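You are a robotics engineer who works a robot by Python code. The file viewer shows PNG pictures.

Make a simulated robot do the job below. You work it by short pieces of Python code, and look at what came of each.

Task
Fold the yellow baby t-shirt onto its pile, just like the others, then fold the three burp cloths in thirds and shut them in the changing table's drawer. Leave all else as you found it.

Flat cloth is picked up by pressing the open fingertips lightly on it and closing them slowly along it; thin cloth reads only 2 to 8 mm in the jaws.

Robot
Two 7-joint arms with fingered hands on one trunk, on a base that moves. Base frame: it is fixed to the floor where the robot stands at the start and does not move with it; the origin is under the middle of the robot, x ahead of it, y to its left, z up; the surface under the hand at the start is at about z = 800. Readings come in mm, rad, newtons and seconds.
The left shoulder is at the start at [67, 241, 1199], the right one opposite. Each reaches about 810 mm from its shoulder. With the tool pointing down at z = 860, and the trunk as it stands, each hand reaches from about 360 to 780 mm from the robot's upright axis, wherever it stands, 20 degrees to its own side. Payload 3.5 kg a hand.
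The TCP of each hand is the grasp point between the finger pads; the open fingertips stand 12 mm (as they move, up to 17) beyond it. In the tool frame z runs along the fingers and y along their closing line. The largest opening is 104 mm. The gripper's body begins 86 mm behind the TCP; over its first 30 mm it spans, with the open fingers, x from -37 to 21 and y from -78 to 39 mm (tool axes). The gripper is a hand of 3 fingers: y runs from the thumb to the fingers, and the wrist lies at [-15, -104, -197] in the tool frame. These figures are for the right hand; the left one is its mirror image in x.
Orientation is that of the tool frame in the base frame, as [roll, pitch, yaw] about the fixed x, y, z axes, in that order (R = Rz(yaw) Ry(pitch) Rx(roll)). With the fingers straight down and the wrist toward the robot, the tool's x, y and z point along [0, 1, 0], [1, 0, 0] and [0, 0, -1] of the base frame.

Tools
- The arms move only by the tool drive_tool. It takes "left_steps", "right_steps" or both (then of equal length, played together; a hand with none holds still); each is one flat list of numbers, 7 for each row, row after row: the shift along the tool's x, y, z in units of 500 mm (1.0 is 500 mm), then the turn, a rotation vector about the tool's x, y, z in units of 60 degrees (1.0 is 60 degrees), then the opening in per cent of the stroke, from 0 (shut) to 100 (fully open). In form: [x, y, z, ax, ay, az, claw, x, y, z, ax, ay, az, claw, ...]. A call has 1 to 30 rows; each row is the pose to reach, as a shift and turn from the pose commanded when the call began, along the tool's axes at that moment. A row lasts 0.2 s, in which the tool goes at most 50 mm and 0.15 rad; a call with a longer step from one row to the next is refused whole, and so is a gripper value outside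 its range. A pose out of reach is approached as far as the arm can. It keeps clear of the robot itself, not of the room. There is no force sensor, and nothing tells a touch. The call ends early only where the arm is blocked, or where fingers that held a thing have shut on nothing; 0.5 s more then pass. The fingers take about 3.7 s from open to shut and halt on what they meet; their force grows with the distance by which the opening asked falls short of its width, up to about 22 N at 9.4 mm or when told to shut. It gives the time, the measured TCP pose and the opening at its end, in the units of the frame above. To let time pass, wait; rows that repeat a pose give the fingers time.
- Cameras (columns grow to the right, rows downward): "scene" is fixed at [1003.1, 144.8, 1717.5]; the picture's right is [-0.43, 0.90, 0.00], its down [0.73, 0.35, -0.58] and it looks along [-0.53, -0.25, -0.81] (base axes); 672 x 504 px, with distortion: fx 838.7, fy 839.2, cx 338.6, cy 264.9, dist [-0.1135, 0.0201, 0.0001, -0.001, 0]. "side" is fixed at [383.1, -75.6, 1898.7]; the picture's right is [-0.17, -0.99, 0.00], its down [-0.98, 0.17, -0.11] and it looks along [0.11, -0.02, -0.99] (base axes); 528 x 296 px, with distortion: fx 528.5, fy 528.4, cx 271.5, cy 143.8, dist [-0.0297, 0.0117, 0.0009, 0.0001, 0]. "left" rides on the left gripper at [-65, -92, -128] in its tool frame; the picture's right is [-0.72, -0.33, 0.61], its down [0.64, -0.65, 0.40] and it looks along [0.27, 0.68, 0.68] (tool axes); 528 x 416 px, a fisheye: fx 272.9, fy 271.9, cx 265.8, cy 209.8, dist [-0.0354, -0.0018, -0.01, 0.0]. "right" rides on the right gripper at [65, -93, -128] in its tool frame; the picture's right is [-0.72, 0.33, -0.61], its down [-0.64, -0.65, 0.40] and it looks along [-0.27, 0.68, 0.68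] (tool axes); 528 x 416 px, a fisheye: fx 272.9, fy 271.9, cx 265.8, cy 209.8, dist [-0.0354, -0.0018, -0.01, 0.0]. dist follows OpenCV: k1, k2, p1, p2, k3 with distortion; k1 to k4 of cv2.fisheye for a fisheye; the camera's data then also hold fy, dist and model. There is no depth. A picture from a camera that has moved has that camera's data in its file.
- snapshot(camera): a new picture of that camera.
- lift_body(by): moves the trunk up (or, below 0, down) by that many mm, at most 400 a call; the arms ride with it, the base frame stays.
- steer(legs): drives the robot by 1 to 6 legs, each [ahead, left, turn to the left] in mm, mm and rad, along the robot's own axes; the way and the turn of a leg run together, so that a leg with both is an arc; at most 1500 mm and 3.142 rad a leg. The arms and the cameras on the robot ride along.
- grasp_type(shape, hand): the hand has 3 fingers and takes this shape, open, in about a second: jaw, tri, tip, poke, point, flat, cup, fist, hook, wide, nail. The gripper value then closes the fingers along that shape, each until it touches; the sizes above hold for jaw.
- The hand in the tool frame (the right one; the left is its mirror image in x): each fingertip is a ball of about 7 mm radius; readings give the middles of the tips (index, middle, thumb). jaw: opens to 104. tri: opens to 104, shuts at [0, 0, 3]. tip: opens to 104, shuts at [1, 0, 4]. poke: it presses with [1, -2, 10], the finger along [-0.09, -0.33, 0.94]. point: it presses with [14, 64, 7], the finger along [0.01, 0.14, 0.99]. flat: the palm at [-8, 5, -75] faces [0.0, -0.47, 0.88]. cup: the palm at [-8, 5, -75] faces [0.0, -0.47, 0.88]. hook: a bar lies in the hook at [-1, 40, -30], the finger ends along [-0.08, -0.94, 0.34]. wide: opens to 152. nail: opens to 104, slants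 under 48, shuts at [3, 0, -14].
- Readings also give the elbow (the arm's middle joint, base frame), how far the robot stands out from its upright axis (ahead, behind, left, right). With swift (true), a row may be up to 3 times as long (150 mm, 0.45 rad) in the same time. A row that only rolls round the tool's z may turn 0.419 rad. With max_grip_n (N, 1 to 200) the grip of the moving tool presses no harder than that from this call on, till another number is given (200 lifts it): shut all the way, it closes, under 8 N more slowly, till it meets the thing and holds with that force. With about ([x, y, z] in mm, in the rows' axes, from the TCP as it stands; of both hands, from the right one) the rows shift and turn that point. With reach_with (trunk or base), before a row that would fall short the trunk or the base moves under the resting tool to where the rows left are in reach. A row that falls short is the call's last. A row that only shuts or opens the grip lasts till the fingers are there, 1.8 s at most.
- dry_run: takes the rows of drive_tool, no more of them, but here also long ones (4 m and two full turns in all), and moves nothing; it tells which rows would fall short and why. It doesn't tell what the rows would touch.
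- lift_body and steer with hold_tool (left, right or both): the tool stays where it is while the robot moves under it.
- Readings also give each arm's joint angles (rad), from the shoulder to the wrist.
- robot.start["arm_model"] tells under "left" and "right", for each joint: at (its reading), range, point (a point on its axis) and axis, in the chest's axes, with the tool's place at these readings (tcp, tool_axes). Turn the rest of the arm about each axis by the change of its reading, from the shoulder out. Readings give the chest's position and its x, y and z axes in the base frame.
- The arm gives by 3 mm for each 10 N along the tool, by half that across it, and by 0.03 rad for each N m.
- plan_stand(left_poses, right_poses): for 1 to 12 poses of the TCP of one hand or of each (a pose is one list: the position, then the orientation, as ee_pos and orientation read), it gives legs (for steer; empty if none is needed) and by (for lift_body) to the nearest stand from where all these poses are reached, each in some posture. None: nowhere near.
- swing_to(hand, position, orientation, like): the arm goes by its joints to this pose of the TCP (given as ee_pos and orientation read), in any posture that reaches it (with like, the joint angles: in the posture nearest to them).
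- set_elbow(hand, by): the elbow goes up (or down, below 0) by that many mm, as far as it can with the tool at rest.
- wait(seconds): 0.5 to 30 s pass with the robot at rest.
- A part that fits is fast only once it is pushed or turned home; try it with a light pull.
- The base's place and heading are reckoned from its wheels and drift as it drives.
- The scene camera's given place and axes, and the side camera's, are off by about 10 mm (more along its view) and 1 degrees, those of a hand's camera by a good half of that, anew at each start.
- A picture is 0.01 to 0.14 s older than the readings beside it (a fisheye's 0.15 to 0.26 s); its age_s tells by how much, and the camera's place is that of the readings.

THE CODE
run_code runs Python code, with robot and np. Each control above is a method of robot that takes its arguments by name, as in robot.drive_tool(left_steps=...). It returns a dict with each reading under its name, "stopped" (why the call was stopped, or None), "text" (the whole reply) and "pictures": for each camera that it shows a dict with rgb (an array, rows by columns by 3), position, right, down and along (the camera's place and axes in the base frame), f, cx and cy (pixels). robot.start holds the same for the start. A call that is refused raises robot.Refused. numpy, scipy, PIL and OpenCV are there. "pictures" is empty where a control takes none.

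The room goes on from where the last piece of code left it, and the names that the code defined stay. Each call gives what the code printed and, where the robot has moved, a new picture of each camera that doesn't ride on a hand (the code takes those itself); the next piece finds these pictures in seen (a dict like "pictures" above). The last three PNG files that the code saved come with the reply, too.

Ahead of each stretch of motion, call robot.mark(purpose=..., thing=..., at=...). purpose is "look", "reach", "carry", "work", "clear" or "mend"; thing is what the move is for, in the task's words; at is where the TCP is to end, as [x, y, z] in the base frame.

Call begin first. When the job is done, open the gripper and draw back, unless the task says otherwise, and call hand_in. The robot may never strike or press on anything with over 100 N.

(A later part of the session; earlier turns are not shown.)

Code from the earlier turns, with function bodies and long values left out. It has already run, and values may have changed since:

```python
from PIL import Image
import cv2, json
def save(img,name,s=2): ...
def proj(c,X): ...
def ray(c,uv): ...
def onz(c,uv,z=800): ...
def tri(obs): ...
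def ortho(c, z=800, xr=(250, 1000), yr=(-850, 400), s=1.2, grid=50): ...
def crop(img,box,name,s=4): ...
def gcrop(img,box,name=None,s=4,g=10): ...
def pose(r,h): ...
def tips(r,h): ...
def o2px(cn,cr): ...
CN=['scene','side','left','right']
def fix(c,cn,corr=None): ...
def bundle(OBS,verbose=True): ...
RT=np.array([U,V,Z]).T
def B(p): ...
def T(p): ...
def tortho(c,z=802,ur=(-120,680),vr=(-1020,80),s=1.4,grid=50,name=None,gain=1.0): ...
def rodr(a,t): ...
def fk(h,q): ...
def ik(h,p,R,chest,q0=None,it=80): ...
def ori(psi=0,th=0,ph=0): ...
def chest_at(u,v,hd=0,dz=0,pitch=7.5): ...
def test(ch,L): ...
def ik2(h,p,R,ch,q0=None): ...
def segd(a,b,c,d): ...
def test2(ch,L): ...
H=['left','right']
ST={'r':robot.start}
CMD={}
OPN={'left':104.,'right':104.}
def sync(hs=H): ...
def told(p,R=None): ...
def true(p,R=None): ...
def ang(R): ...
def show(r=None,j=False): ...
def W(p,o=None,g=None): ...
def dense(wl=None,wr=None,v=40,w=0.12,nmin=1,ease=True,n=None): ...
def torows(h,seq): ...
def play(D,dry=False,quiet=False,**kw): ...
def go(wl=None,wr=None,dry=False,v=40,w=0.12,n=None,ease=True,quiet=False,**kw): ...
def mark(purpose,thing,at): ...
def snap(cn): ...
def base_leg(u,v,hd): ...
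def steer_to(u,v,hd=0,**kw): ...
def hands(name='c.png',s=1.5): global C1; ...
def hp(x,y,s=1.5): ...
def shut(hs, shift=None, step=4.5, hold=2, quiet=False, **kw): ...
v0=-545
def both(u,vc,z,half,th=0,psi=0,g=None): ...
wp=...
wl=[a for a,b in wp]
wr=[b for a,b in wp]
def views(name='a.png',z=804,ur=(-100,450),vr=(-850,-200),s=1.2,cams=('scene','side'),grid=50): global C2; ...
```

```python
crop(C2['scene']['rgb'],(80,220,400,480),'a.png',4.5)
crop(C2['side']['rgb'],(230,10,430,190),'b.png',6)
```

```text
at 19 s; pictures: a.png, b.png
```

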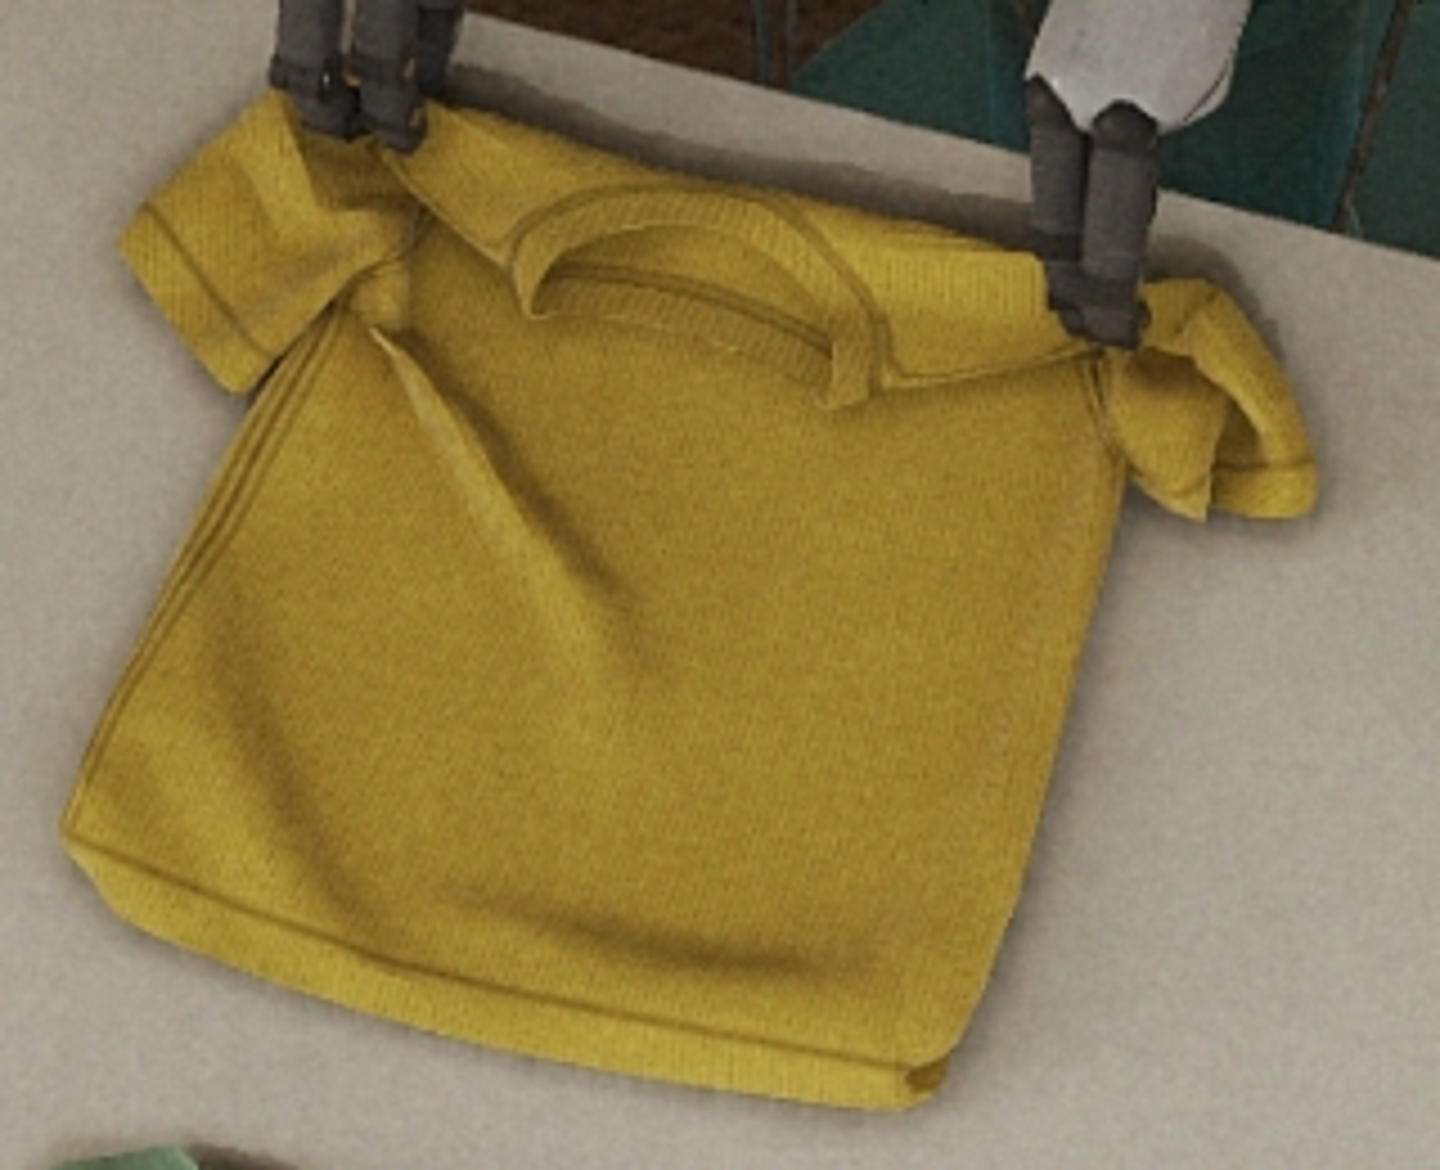

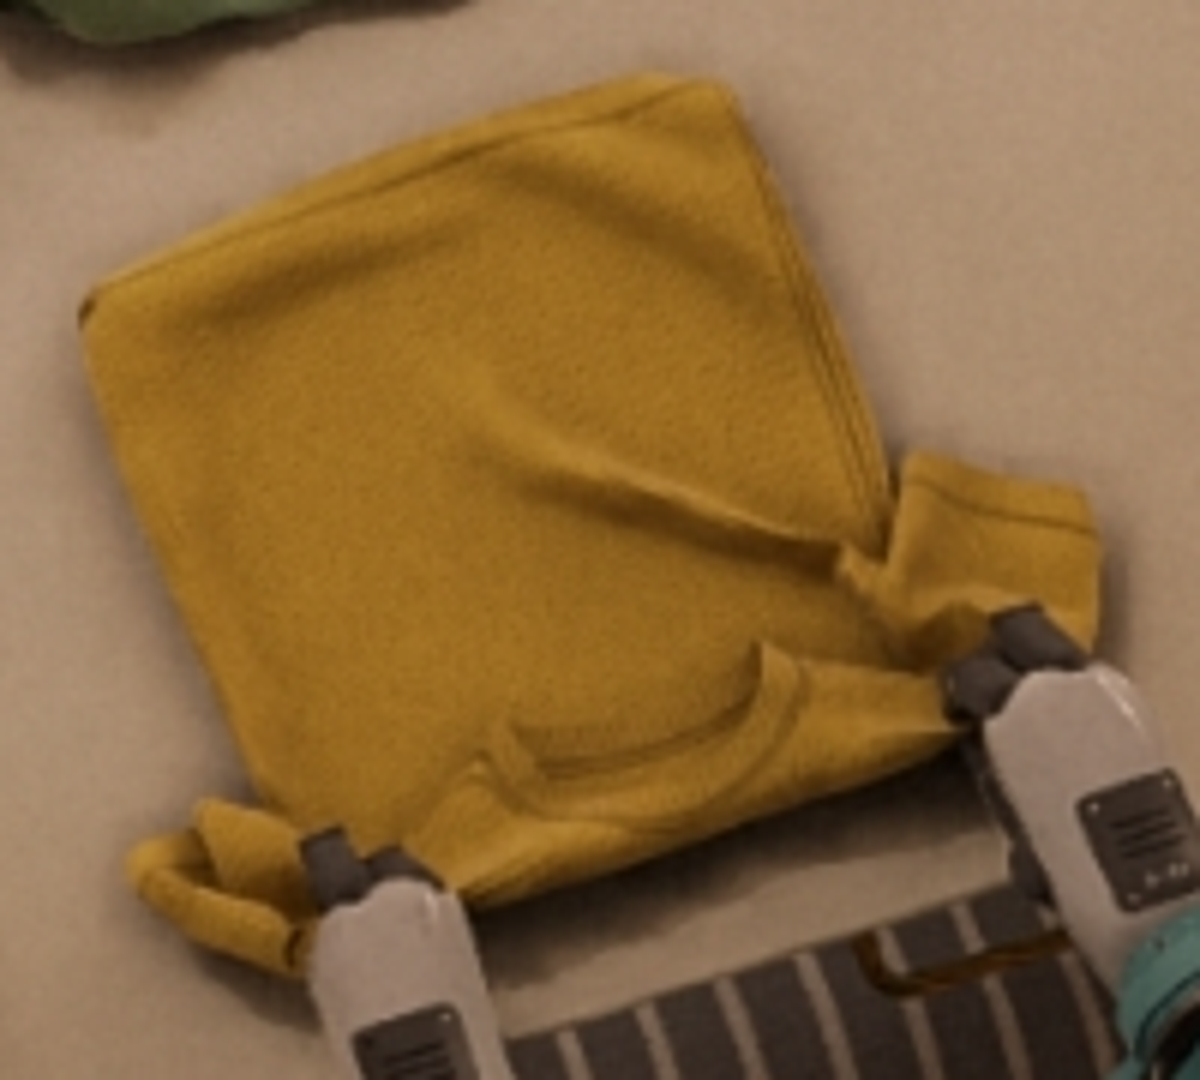

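```python
wp=[both(44,v0,820,109,12,0,22),both(20,v0,820,109,5,0,34),both(-25,v0,822,109,0,0,46),both(-35,v0,870,125,0,10,50)]
wl=[a for a,b in wp]; wr=[b for a,b in wp]
go(wl,wr,dry=True,v=[10,12,14,25])
mark('clear','yellow baby t-shirt',(-35,v0-125,870))
r=go(wl,wr,v=[10,12,14,25]); hands(); views()
crop(C2['scene']['rgb'],(60,200,420,480),'b.png',4)
```

```text
13 rows: left hand would fall short: row 9, 10, 11, 12, 13 (row 9: the arm would meet the robot's body; short by 9.0 mm and 0.017 rad; the last pose is in reach with the trunk moved by 100.0 mm; with reach_with the robot looks for a place from which the rows are in reach)
right hand would fall short: row 11, 12, 13 (row 11: joint 4 at its end (1 is at the shoulder); short by 9.0 mm and 0.052 rad; the last pose is in reach with the trunk moved by 100.0 mm; with reach_with the robot looks for a place from which the rows are in reach)
left fingertips at the last pose, as now bent (base frame): [[374.0, -124.0, 866.0], [372.0, -111.0, 867.0], [359.0, -121.0, 869.0]]
right fingertips at the last pose, as now bent (base frame): [[406.0, -362.0, 867.0], [408.0, -377.0, 868.0], [393.0, -369.0, 870.0]]
t 21.4 stopped None base [98.7, -264.4, 0.141] chest [147.0, -258.0, 1202.0]
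  left [-3.000e-01 -4.365e+02  8.207e+02] [0.2 3.  0. ] open 39.8 err [ 34.7 -16.5 -49.3] tipz [818.3 818.5 817. ] elb [-239. -191.  912.]
  right [ -10.6 -653.6  821. ] [ 0.   1.8 -0. ] open 39.8 err [ 24.4  16.4 -49. ] tipz [817.8 817.5 817.2] elb [-239. -910.  932.]
at 22 s; pictures: scene, side, c.png, a.png, b.png
```

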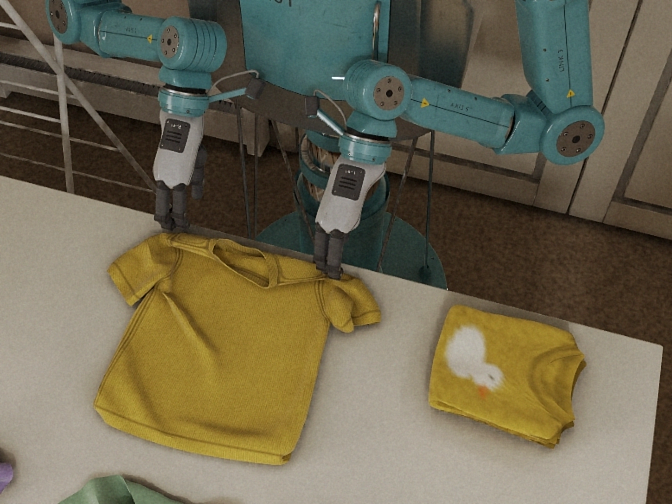

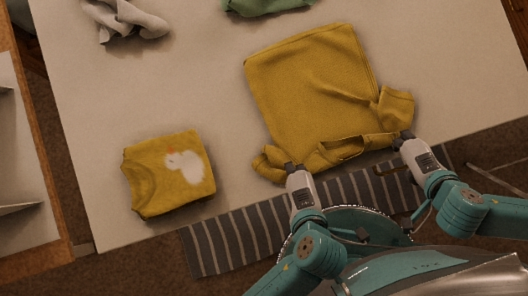

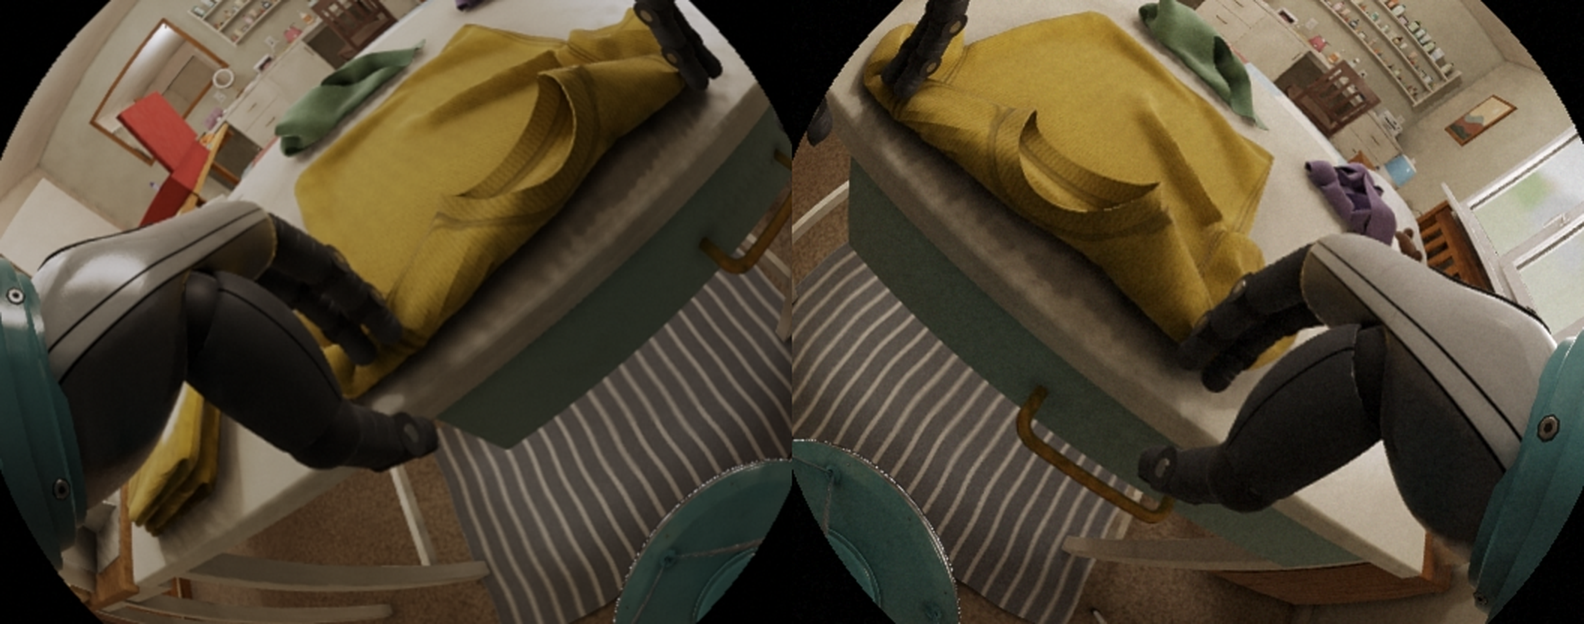

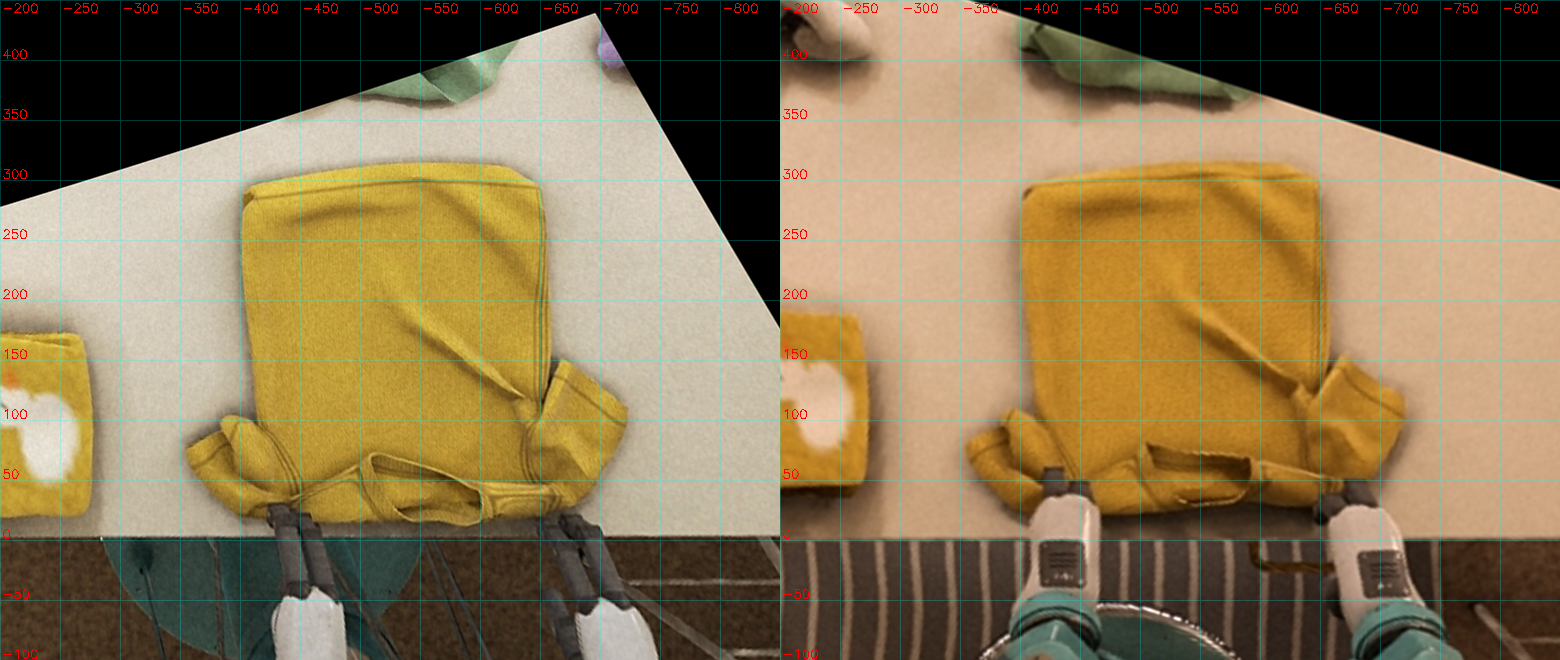

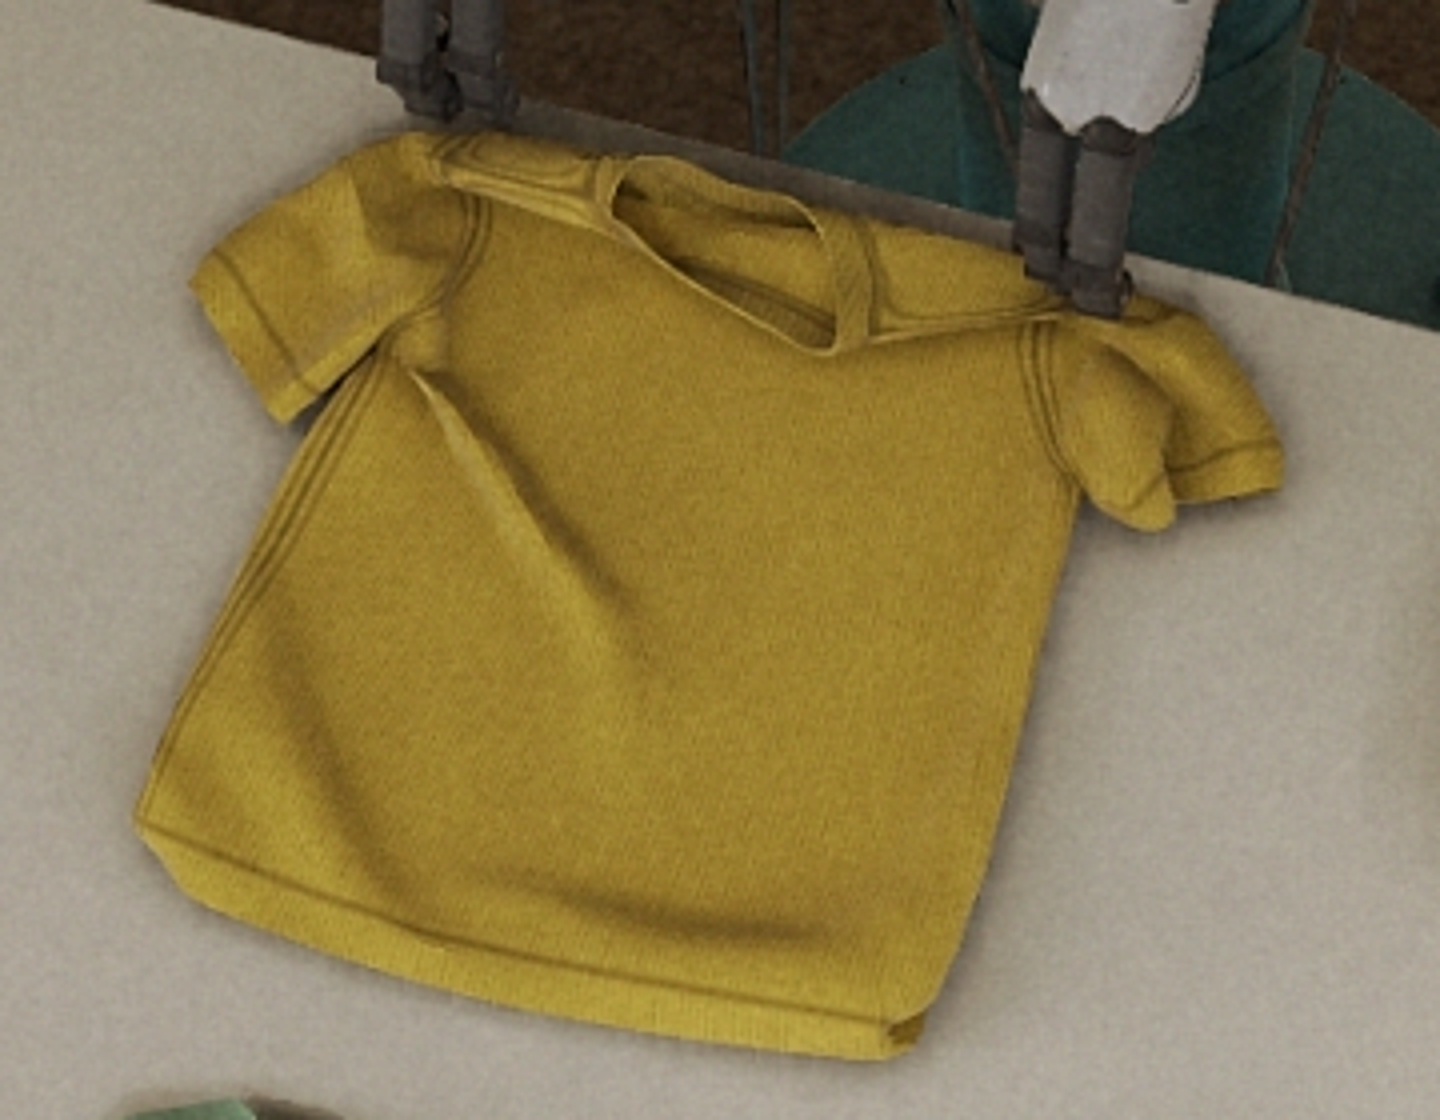

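```python
print(ST['r']['text'][:400])
sync(); OPN.update(left=39.8,right=39.8)
def play(D,dry=False,quiet=False,force=False,**kw):
    N=len(next(iter(D.values())))
    idx=np.unique(np.round(np.linspace(0,N-1,min(N,30))).astype(int))
    if dry or not (force or 'reach_with' in kw):
        r=robot.dry_run(**{h+'_steps':torows(h,[s[i] for i in idx]) for h,s in D.items()})
        txt='\n'.join(l for l in r['text'].split('\n') if 'fingertips at the last' not in l)
        ok='every row is in reach' in txt and 'fall short' not in txt
        if dry: print(N,'rows:',txt); return ok
        if not ok: raise RuntimeError('not in reach: '+txt)
    nc=int(np.ceil(N/30)); cuts=np.round(np.linspace(0,N,nc+1)).astype(int)
    for a,b in zip(cuts[:-1],cuts[1:]):
        r=robot.drive_tool(**{h+'_steps':torows(h,s[a:b]) for h,s in D.items()},**kw); ST['r']=r
        for h,s in D.items(): CMD[h]=(s[b-1][0],s[b-1][1]); OPN[h]=s[b-1][2]
        big=max(np.linalg.norm(pose(r,h)[0]-CMD[h][0]) for h in D)
        if r['stopped'] or big>9:
            print('ENDED SHORT',r['text'].split('time_s')[0],r['stopped']); show(r); sync()
            raise RuntimeError('ended short')
    if not quiet: show(r)
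    return r
np.set_printoptions(suppress=True)
for a,b in [((457,197),(1035,112)),((541,75),(1159,184))]:
    Xp,e=tri([hp(*a),hp(*b)]); print(np.round(T(Xp),1),e)
wl=[W((5,-430,862),(-5,3),42),W((70,-405,885),(-15,0),42),W((160,-395,890),(-30,0),42),W((250,-400,885),(-45,0),42)]
wr=[W((-5,-655,865),(10,0),48),W((50,-610,885),(45,0),62),W((88,-555,865),(75,0),70),W((90,-550,826),(80,0),70)]
go(wl,wr,dry=True)
go(None,wr+[W((20,-550,823),(80,0),70),W((-35,-550,820),(80,0),70),W((-40,-565,865),(75,0),60)],dry=True)
```

```text
time_s: 21.4
left_ee_pos: [400.4, -133.1, 820.7]
left_orientation: [3.089, 0.0, 1.709]
left_opening: 39.8
left_shape: jaw
left_fingertips: [[-5.8, 28.8, 3.9], [11.4, 28.2, 3.7], [-0.2, -28.3, 2.2]]
left_joint angles: [0.115, 0.394, -0.965, 2.388, -0.382, -1.658, 0.93]
left_elbow: [131.0, 78.0, 912.0]
left hand out of reach, approached as far as the arm can: row 9 (row 9: the arm would meet the rob
[  69.1 -506.6  821.4] [[-2.0, -2.0], [-1.7, 2.1]]
[  72.4 -584.6  839.6] [[0.8, 0.7], [0.6, -0.9]]
15 rows: left hand would fall short: row 1 (row 1: the arm would meet the robot's body; short by 14.0 mm and 0.017 rad; another posture of the arm reaches the last pose; with reach_with the robot looks for a place from which the rows are in reach)
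right hand would fall short: row 1, 2, 3, 4, 5, 6 (row 1: joint 4 at its end (1 is at the shoulder); short by 7.0 mm and 0.017 rad; another posture of the arm reaches the last pose; with reach_with the robot looks for a place from which the rows are in reach)
18 rows: right hand would fall short: row 1, 2, 3, 4, 5 (row 1: joint 4 at its end (1 is at the shoulder); short by 8.0 mm and 0.017 rad; another posture of the arm reaches the last pose; with reach_with the robot looks for a place from which the rows are in reach)
at 22 s; pictures: scene, side
```

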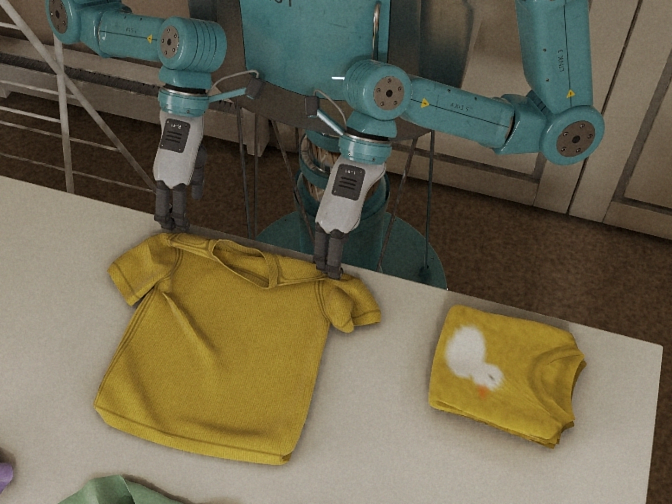

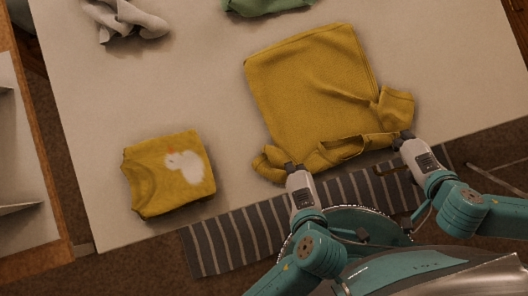

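```python
import re
def cmd_offset(h):
    t=robot.dry_run(**{h+'_steps':[0,0,0,0,0,0,OPN[h]/1.04]})['text']
    a=np.array(json.loads(re.search(r'base frame\): (\[\[.*\]\])',t).group(1)))
    return (a-tips(ST['r'],h)).mean(0)
print([np.round(cmd_offset(h)@RT,1) for h in H])
mark('clear','yellow baby t-shirt',(-10,-654,886))
def lift(by,**kw):
    r=robot.lift_body(by=by,**kw); ST['r']=r; sync(); show(r); print(r['chest axes'],r['trunk travel left (down, up)']); return r
r=lift(65)
print([np.round(cmd_offset(h)@RT,1) for h in H])
```

```text
[array([-0.1,  0.3, -0.6]), array([-0.1,  0.7,  0.2])]
t 23.7 stopped None base [98.7, -264.4, 0.141] chest [130.8, -260.3, 1266.6]
  left [  -0.3 -436.4  884.5] [0.2 2.9 0. ] open 40.0 err [0. 0. 0.] tipz [882.1 882.2 880.9] elb [-323. -269.  968.]
  right [ -10.1 -653.5  885.5] [0.  2.1 0.1] open 39.8 err [0. 0. 0.] tipz [882.4 882.2 881.5] elb [-326. -831.  975.]
[[0.9865, 0.1402, -0.0844], [-0.1407, 0.9901, 0.0], [0.0836, 0.0119, 0.9964]] [-361.0, 393.0]
[array([-0.1,  0.2,  0.6]), array([-1.1,  0.7,  0.6])]
at 24 s; pictures: scene, side
```

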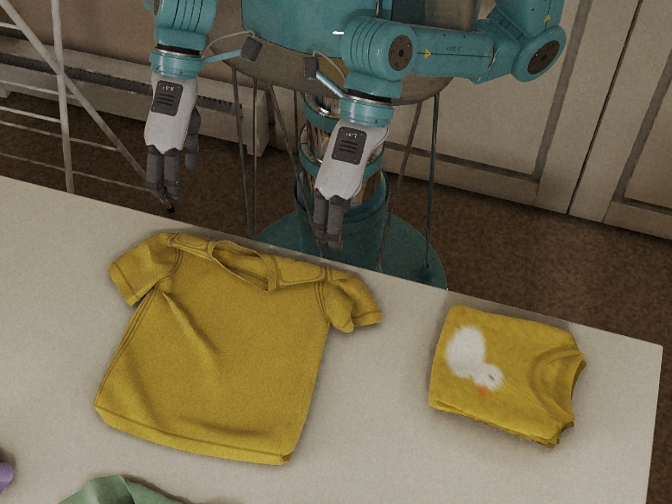

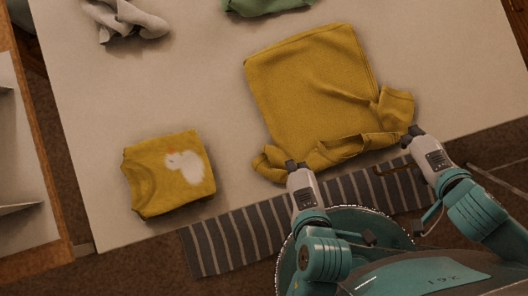

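```python
hands(); views(cams=CN,z=806)
wl=[W((60,-415,890),(-10,0),42),W((130,-400,895),(-22,0),42),W((200,-395,890),(-35,0),42)]
wr=[W((50,-615,890),(35,0),55),W((95,-560,868),(70,0),70),W((98,-550,826),(78,0),72)]
go(wl,wr,dry=True)
go(None,wr+[W((20,-550,823),(78,0),72),W((-35,-550,820),(78,0),72),W((-40,-565,865),(70,0),60)],dry=True)
```

```text
14 rows: every row is in reach
18 rows: every row is in reach
at 24 s; pictures: scene, side, c.png, a.png
```

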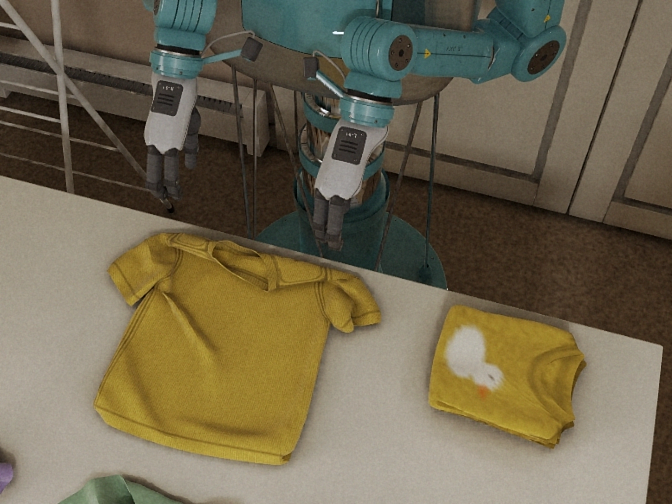

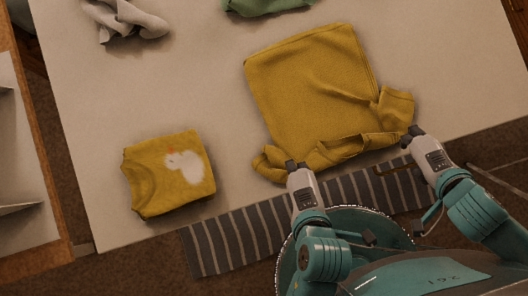

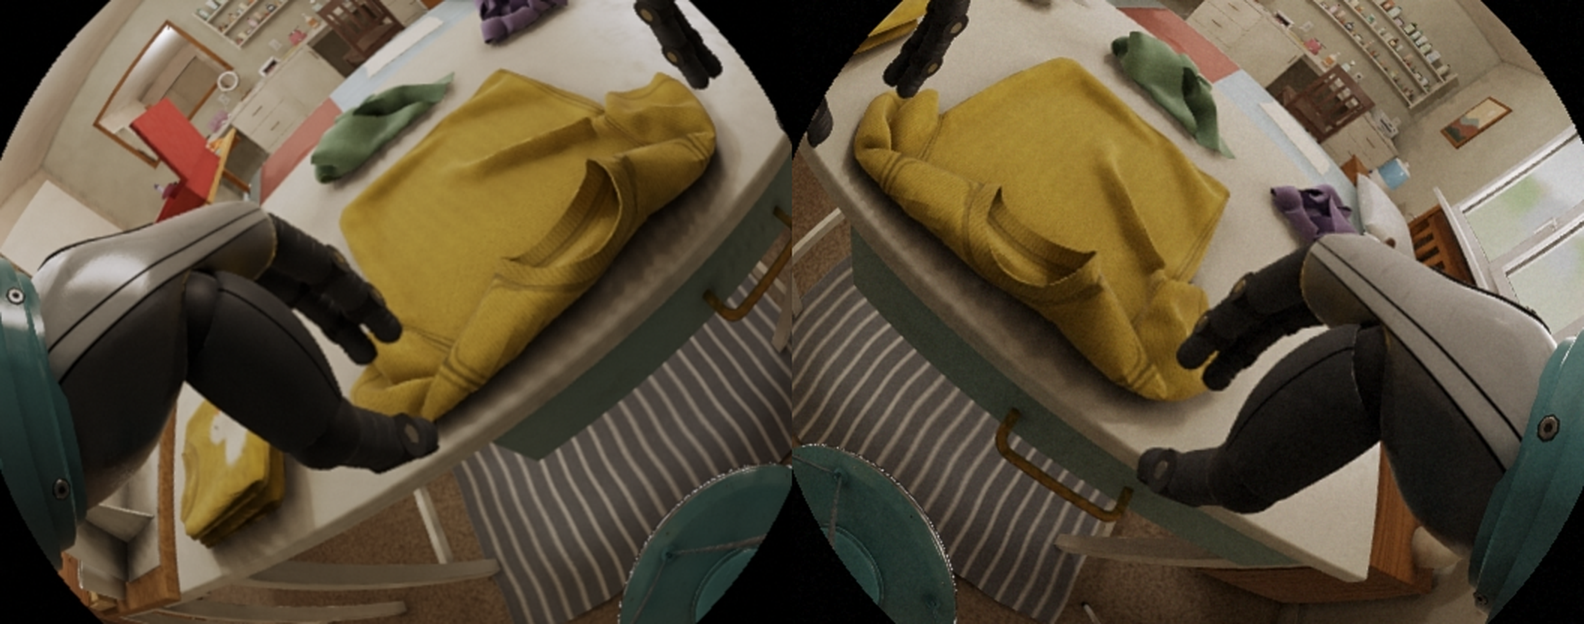

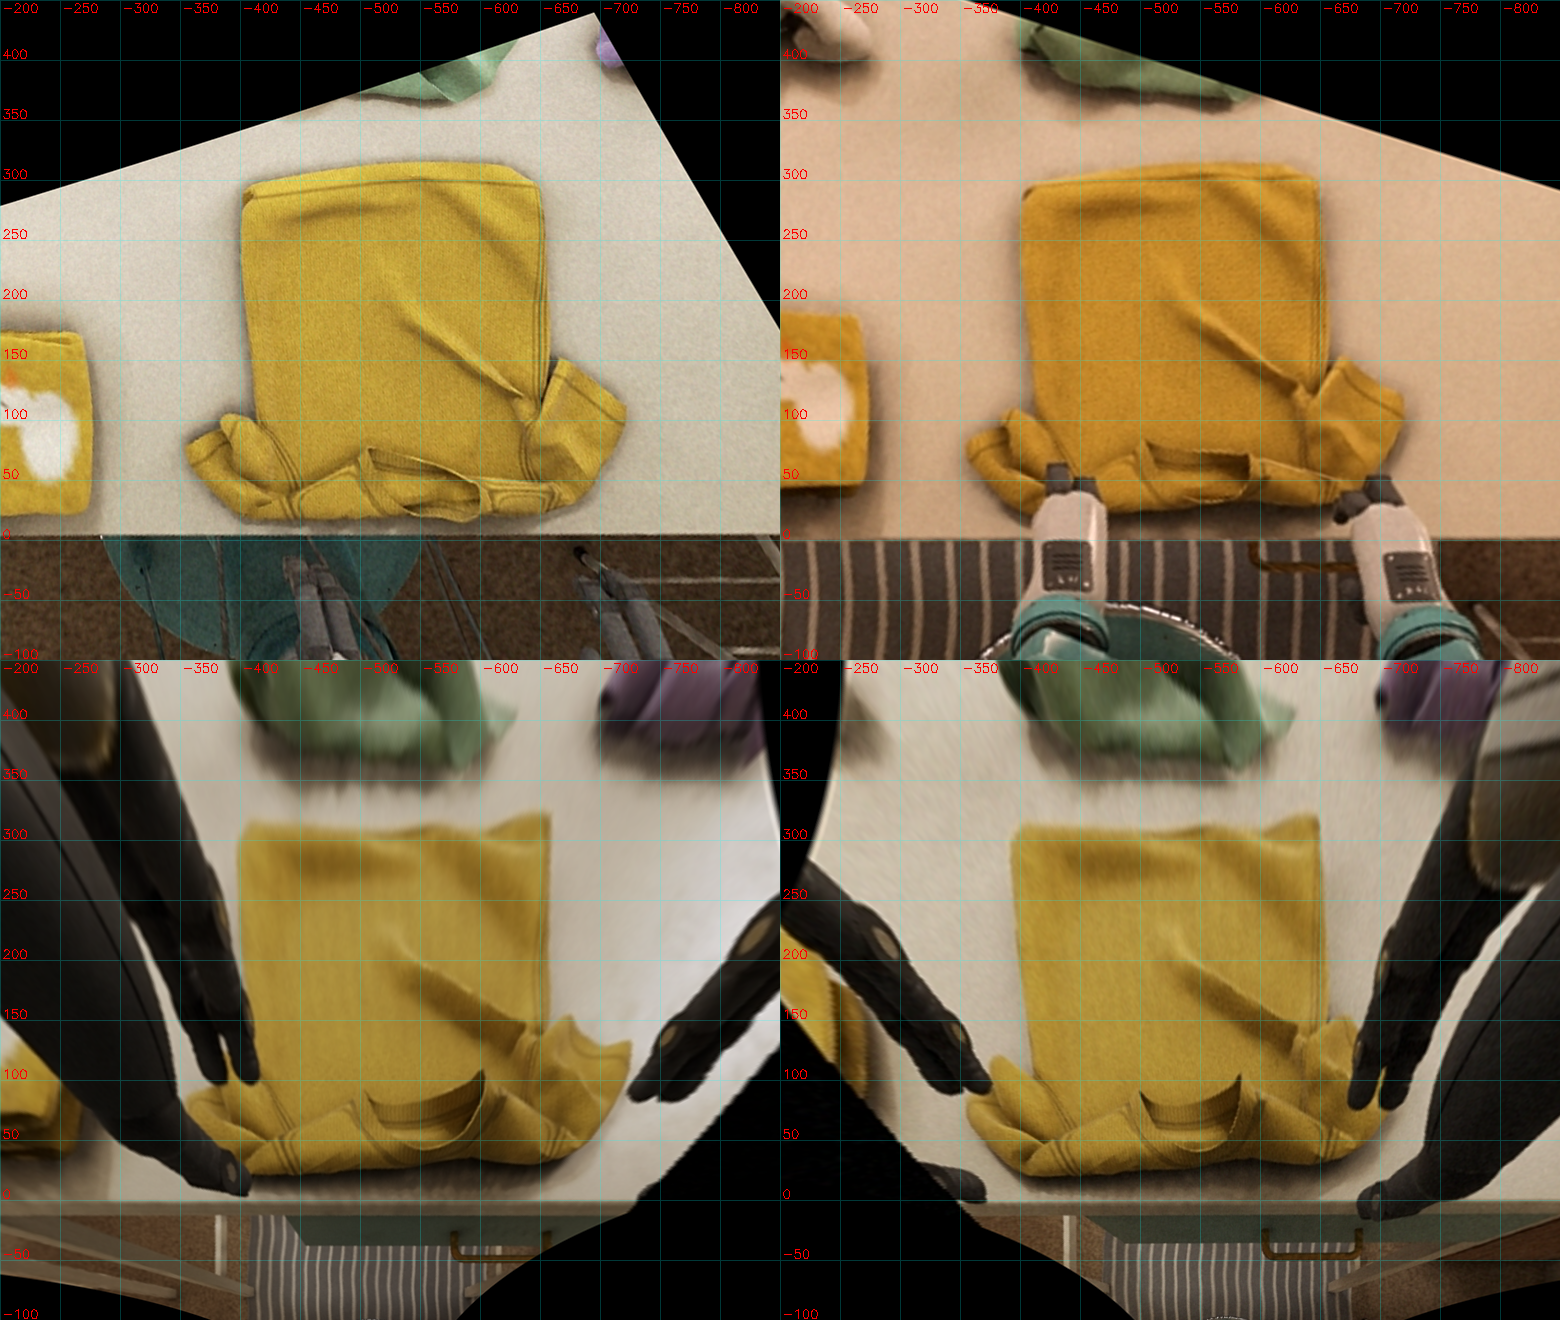

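```python
wl=[W((50,-418,890),(-8,0),42),W((100,-405,895),(-16,0),42),W((115,-402,895),(-20,0),42),W((140,-398,895),(-26,0),42),W((170,-395,892),(-32,0),42),W((200,-393,888),(-38,0),42),W((230,-392,885),(-45,0),42)]
wr=[W((55,-612,888),(38,0),54),W((100,-558,858),(72,0),66),W((100,-550,821),(80,0),66),W((55,-550,820),(80,0),66),W((10,-550,823),(80,0),66),W((-38,-550,818),(80,0),66),W((-48,-570,868),(65,0),55)]
mark('mend','yellow baby t-shirt',(-48,-570,868))
r=go(wl,wr,v=[35,35,20,15,15,15,25]); hands(); views(z=806)
crop(C2['scene']['rgb'],(60,190,420,480),'b.png',4)
```

```text
t 29.2 stopped None base [98.7, -264.4, 0.141] chest [130.4, -260.3, 1266.0]
  left [ 230.3 -392.5  886.3] [-45.1  -0.    0.2] open 40.9 err [ 0.3 -0.5  1.3] tipz [882.4 882.6 884.1] elb [ -90. -208. 1031.]
  right [ -48.6 -570.1  868.1] [64.8  0.1  0.1] open 54.1 err [-0.6 -0.1  0.1] tipz [864.  864.2 864.3] elb [-242. -885.  986.]
at 29 s; pictures: scene, side, c.png, a.png, b.png
```

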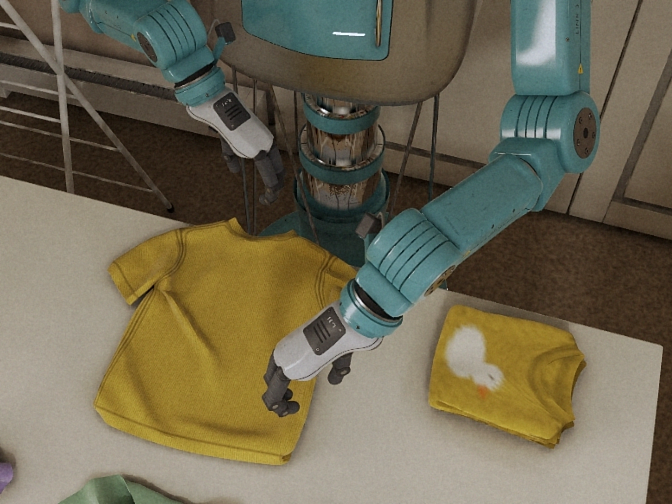

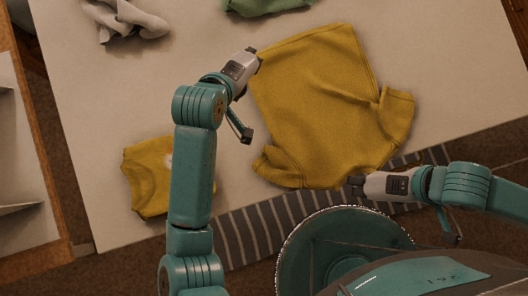

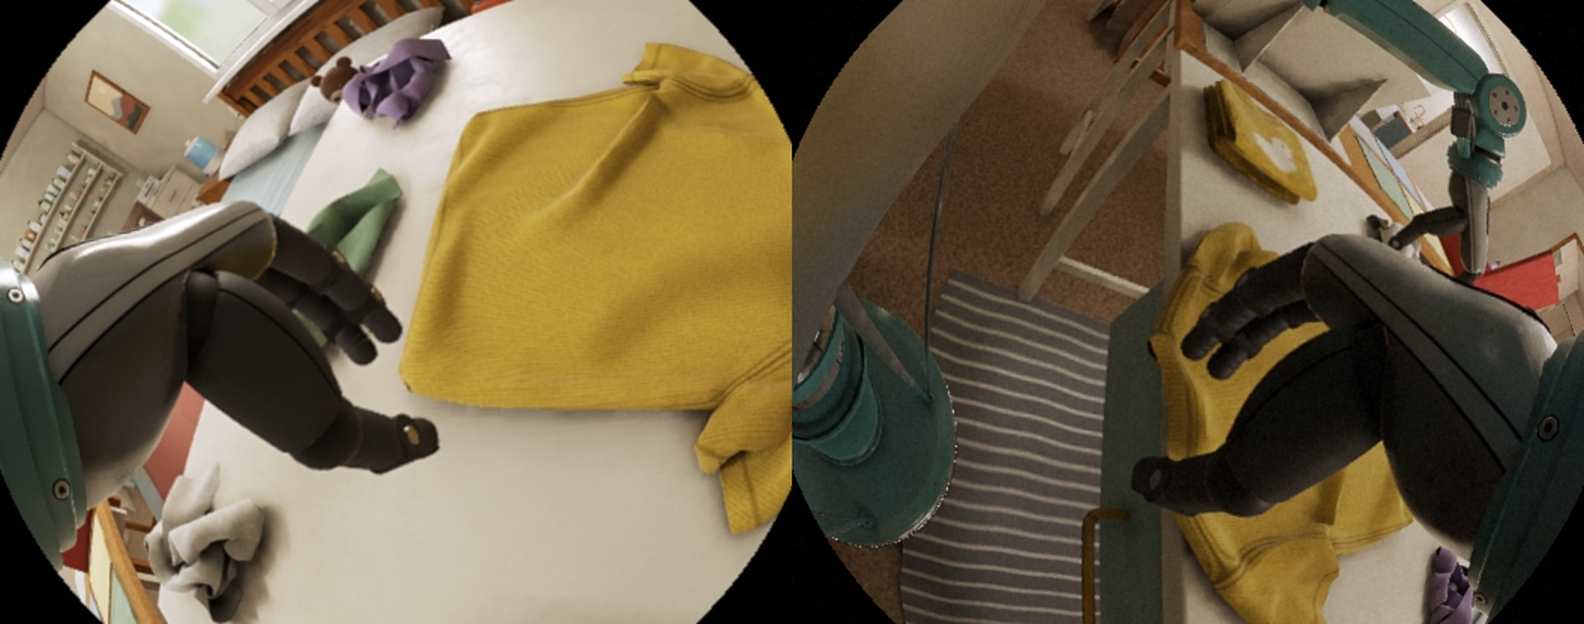

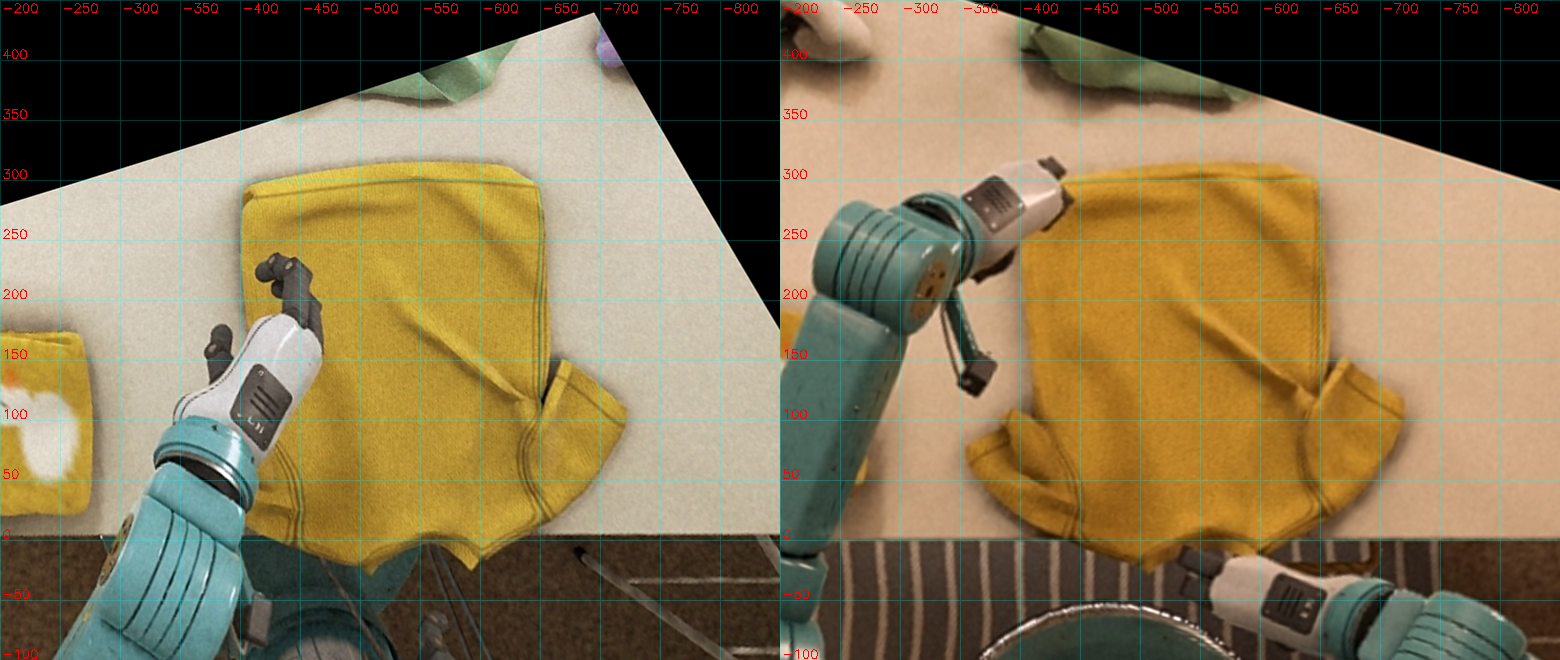

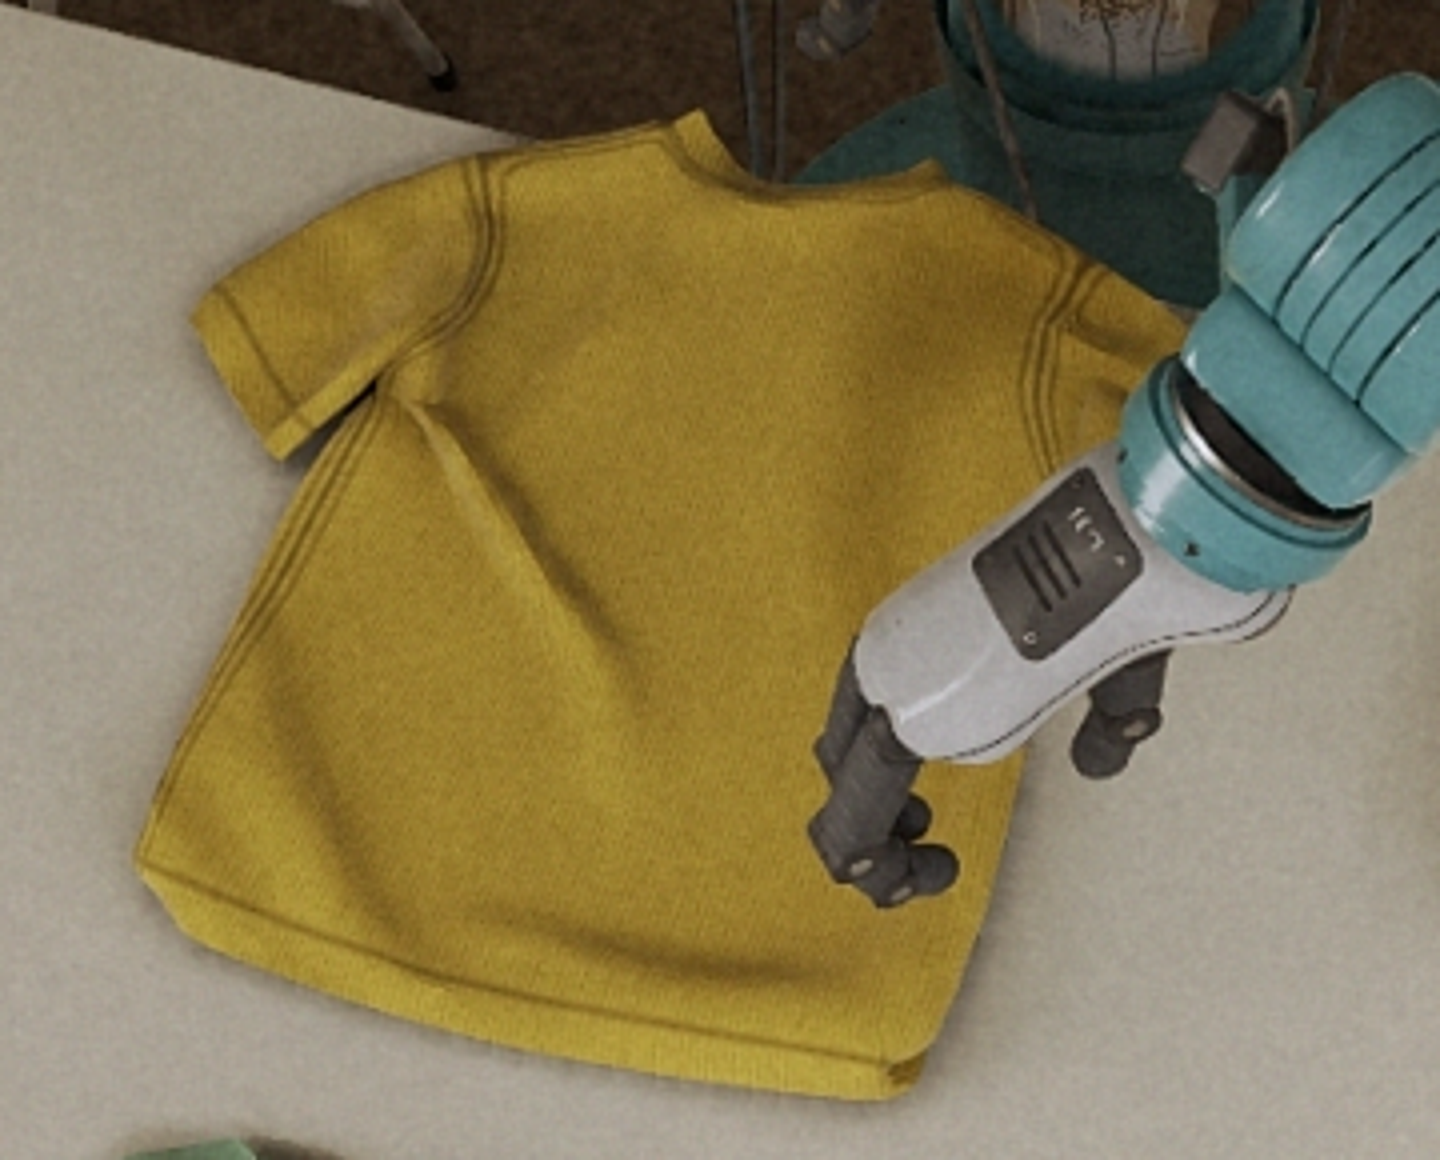

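```python
wl=[W((250,-400,880),(-55,0),38),W((262,-408,862),(-65,0),34),W((268,-412,838),(-70,0),32)]
wr=[W((70,-615,890),(65,0),46),W((220,-645,875),(68,0),38),W((276,-645,838),(70,0),32)]
go(wl,wr,dry=True)
go(wl+[W((268,-412,812),(-70,0),32),W((285,-415,860),(-70,0),32),W((292,-418,812),(-70,0),32)],wr+[W((276,-645,812),(70,0),32),W((285,-655,860),(70,0),32),W((292,-660,812),(70,0),32)],dry=True)
go([W((150,-550,900),(-50,0),32),W((100,-700,812),(-45,0),32),W((65,-740,815),(-60,0),32),W((65,-620,930),(-75,0),32),W((65,-500,820),(-90,0),32)],[W((200,-650,900),(70,0)),W((292,-660,812),(70,0),32),W((292,-660,812),(70,0),32),W((292,-625,840),(70,0),32),W((292,-560,820),(70,0),32)],dry=True)
```

```text
10 rows: every row is in reach
13 rows: left hand would fall short: row 13 (row 13: the arm is stretched; short by 26.0 mm and 0.0 rad; the last pose is in reach with the trunk moved by -100.0 mm; with reach_with the robot looks for a place from which the rows are in reach)
right hand would fall short: row 13 (row 13: the arm is stretched; short by 16.0 mm and 0.0 rad; the last pose is in reach with the trunk moved by -100.0 mm; with reach_with the robot looks for a place from which the rows are in reach)
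25 rows: right hand would fall short: row 12, 13, 14, 15, 16, 17, 18, 22, 23, 24, 25 (row 12: the arm is stretched; short by 3.0 mm and 0.0 rad; the last pose is in reach with the trunk moved by -100.0 mm; with reach_with the robot looks for a place from which the rows are in reach)
at 29 s; pictures: scene, side
```

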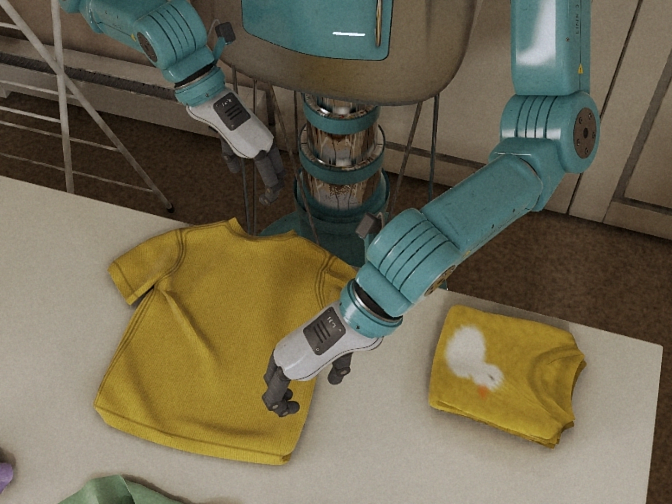

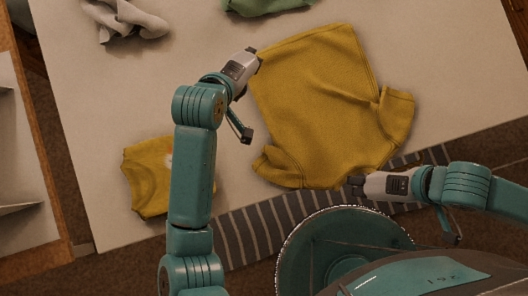

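```python
wl=[W((242,-398,893),(-52,0),38),W((256,-406,902),(-62,0),34),W((268,-412,910),(-70,0),32)]
wr=[W((60,-612,895),(65,0),46),W((190,-638,908),(68,0),38),W((276,-644,910),(70,0),32)]
mark('reach','yellow baby t-shirt',(276,-644,835))
r=go(wl,wr,quiet=True); r=lift(-75); hands()
def overlay(name='a.png',z=806,ur=(180,400),vr=(-730,-330),s=3,cams=H,extra=[],stack='v',grid=20):
    ims=[]
    for h in cams:
        im=tortho(snap(h),z=z,ur=ur,vr=vr,s=s,grid=grid,gain=1 if h in H else 1.25)
        for hh in H:
            for t in T(true(tips(ST['r'],hh))): cv2.circle(im,(int((vr[1]-t[1])*s),int((ur[1]-t[0])*s)),int(7*s),(255,0,0),1)
        for t in extra: cv2.circle(im,(int((vr[1]-t[1])*s),int((ur[1]-t[0])*s)),4,(0,0,255),-1)
        ims.append(im)
    Image.fromarray(np.vstack(ims) if stack=='v' else np.hstack(ims)).save(name)
overlay(z=810)
```

```text
t 33.1 stopped None base [98.7, -264.4, 0.141] chest [149.2, -257.7, 1191.3]
  left [ 268.  -412.5  836.9] [-70.3  -0.1   0.1] open 32.0 err [0. 0. 0.] tipz [832.9 832.7 834.1] elb [ -18. -232.  996.]
  right [ 275.  -643.5  836.1] [70.1  0.  -0.1] open 33.1 err [0. 0. 0.] tipz [831.9 832.  832.8] elb [ -14. -821. 1000.]
[[0.9805, 0.1393, -0.1387], [-0.1407, 0.9901, 0.0], [0.1374, 0.0195, 0.9903]] [-286.0, 468.0]
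at 33 s; pictures: scene, side, c.png, a.png
```

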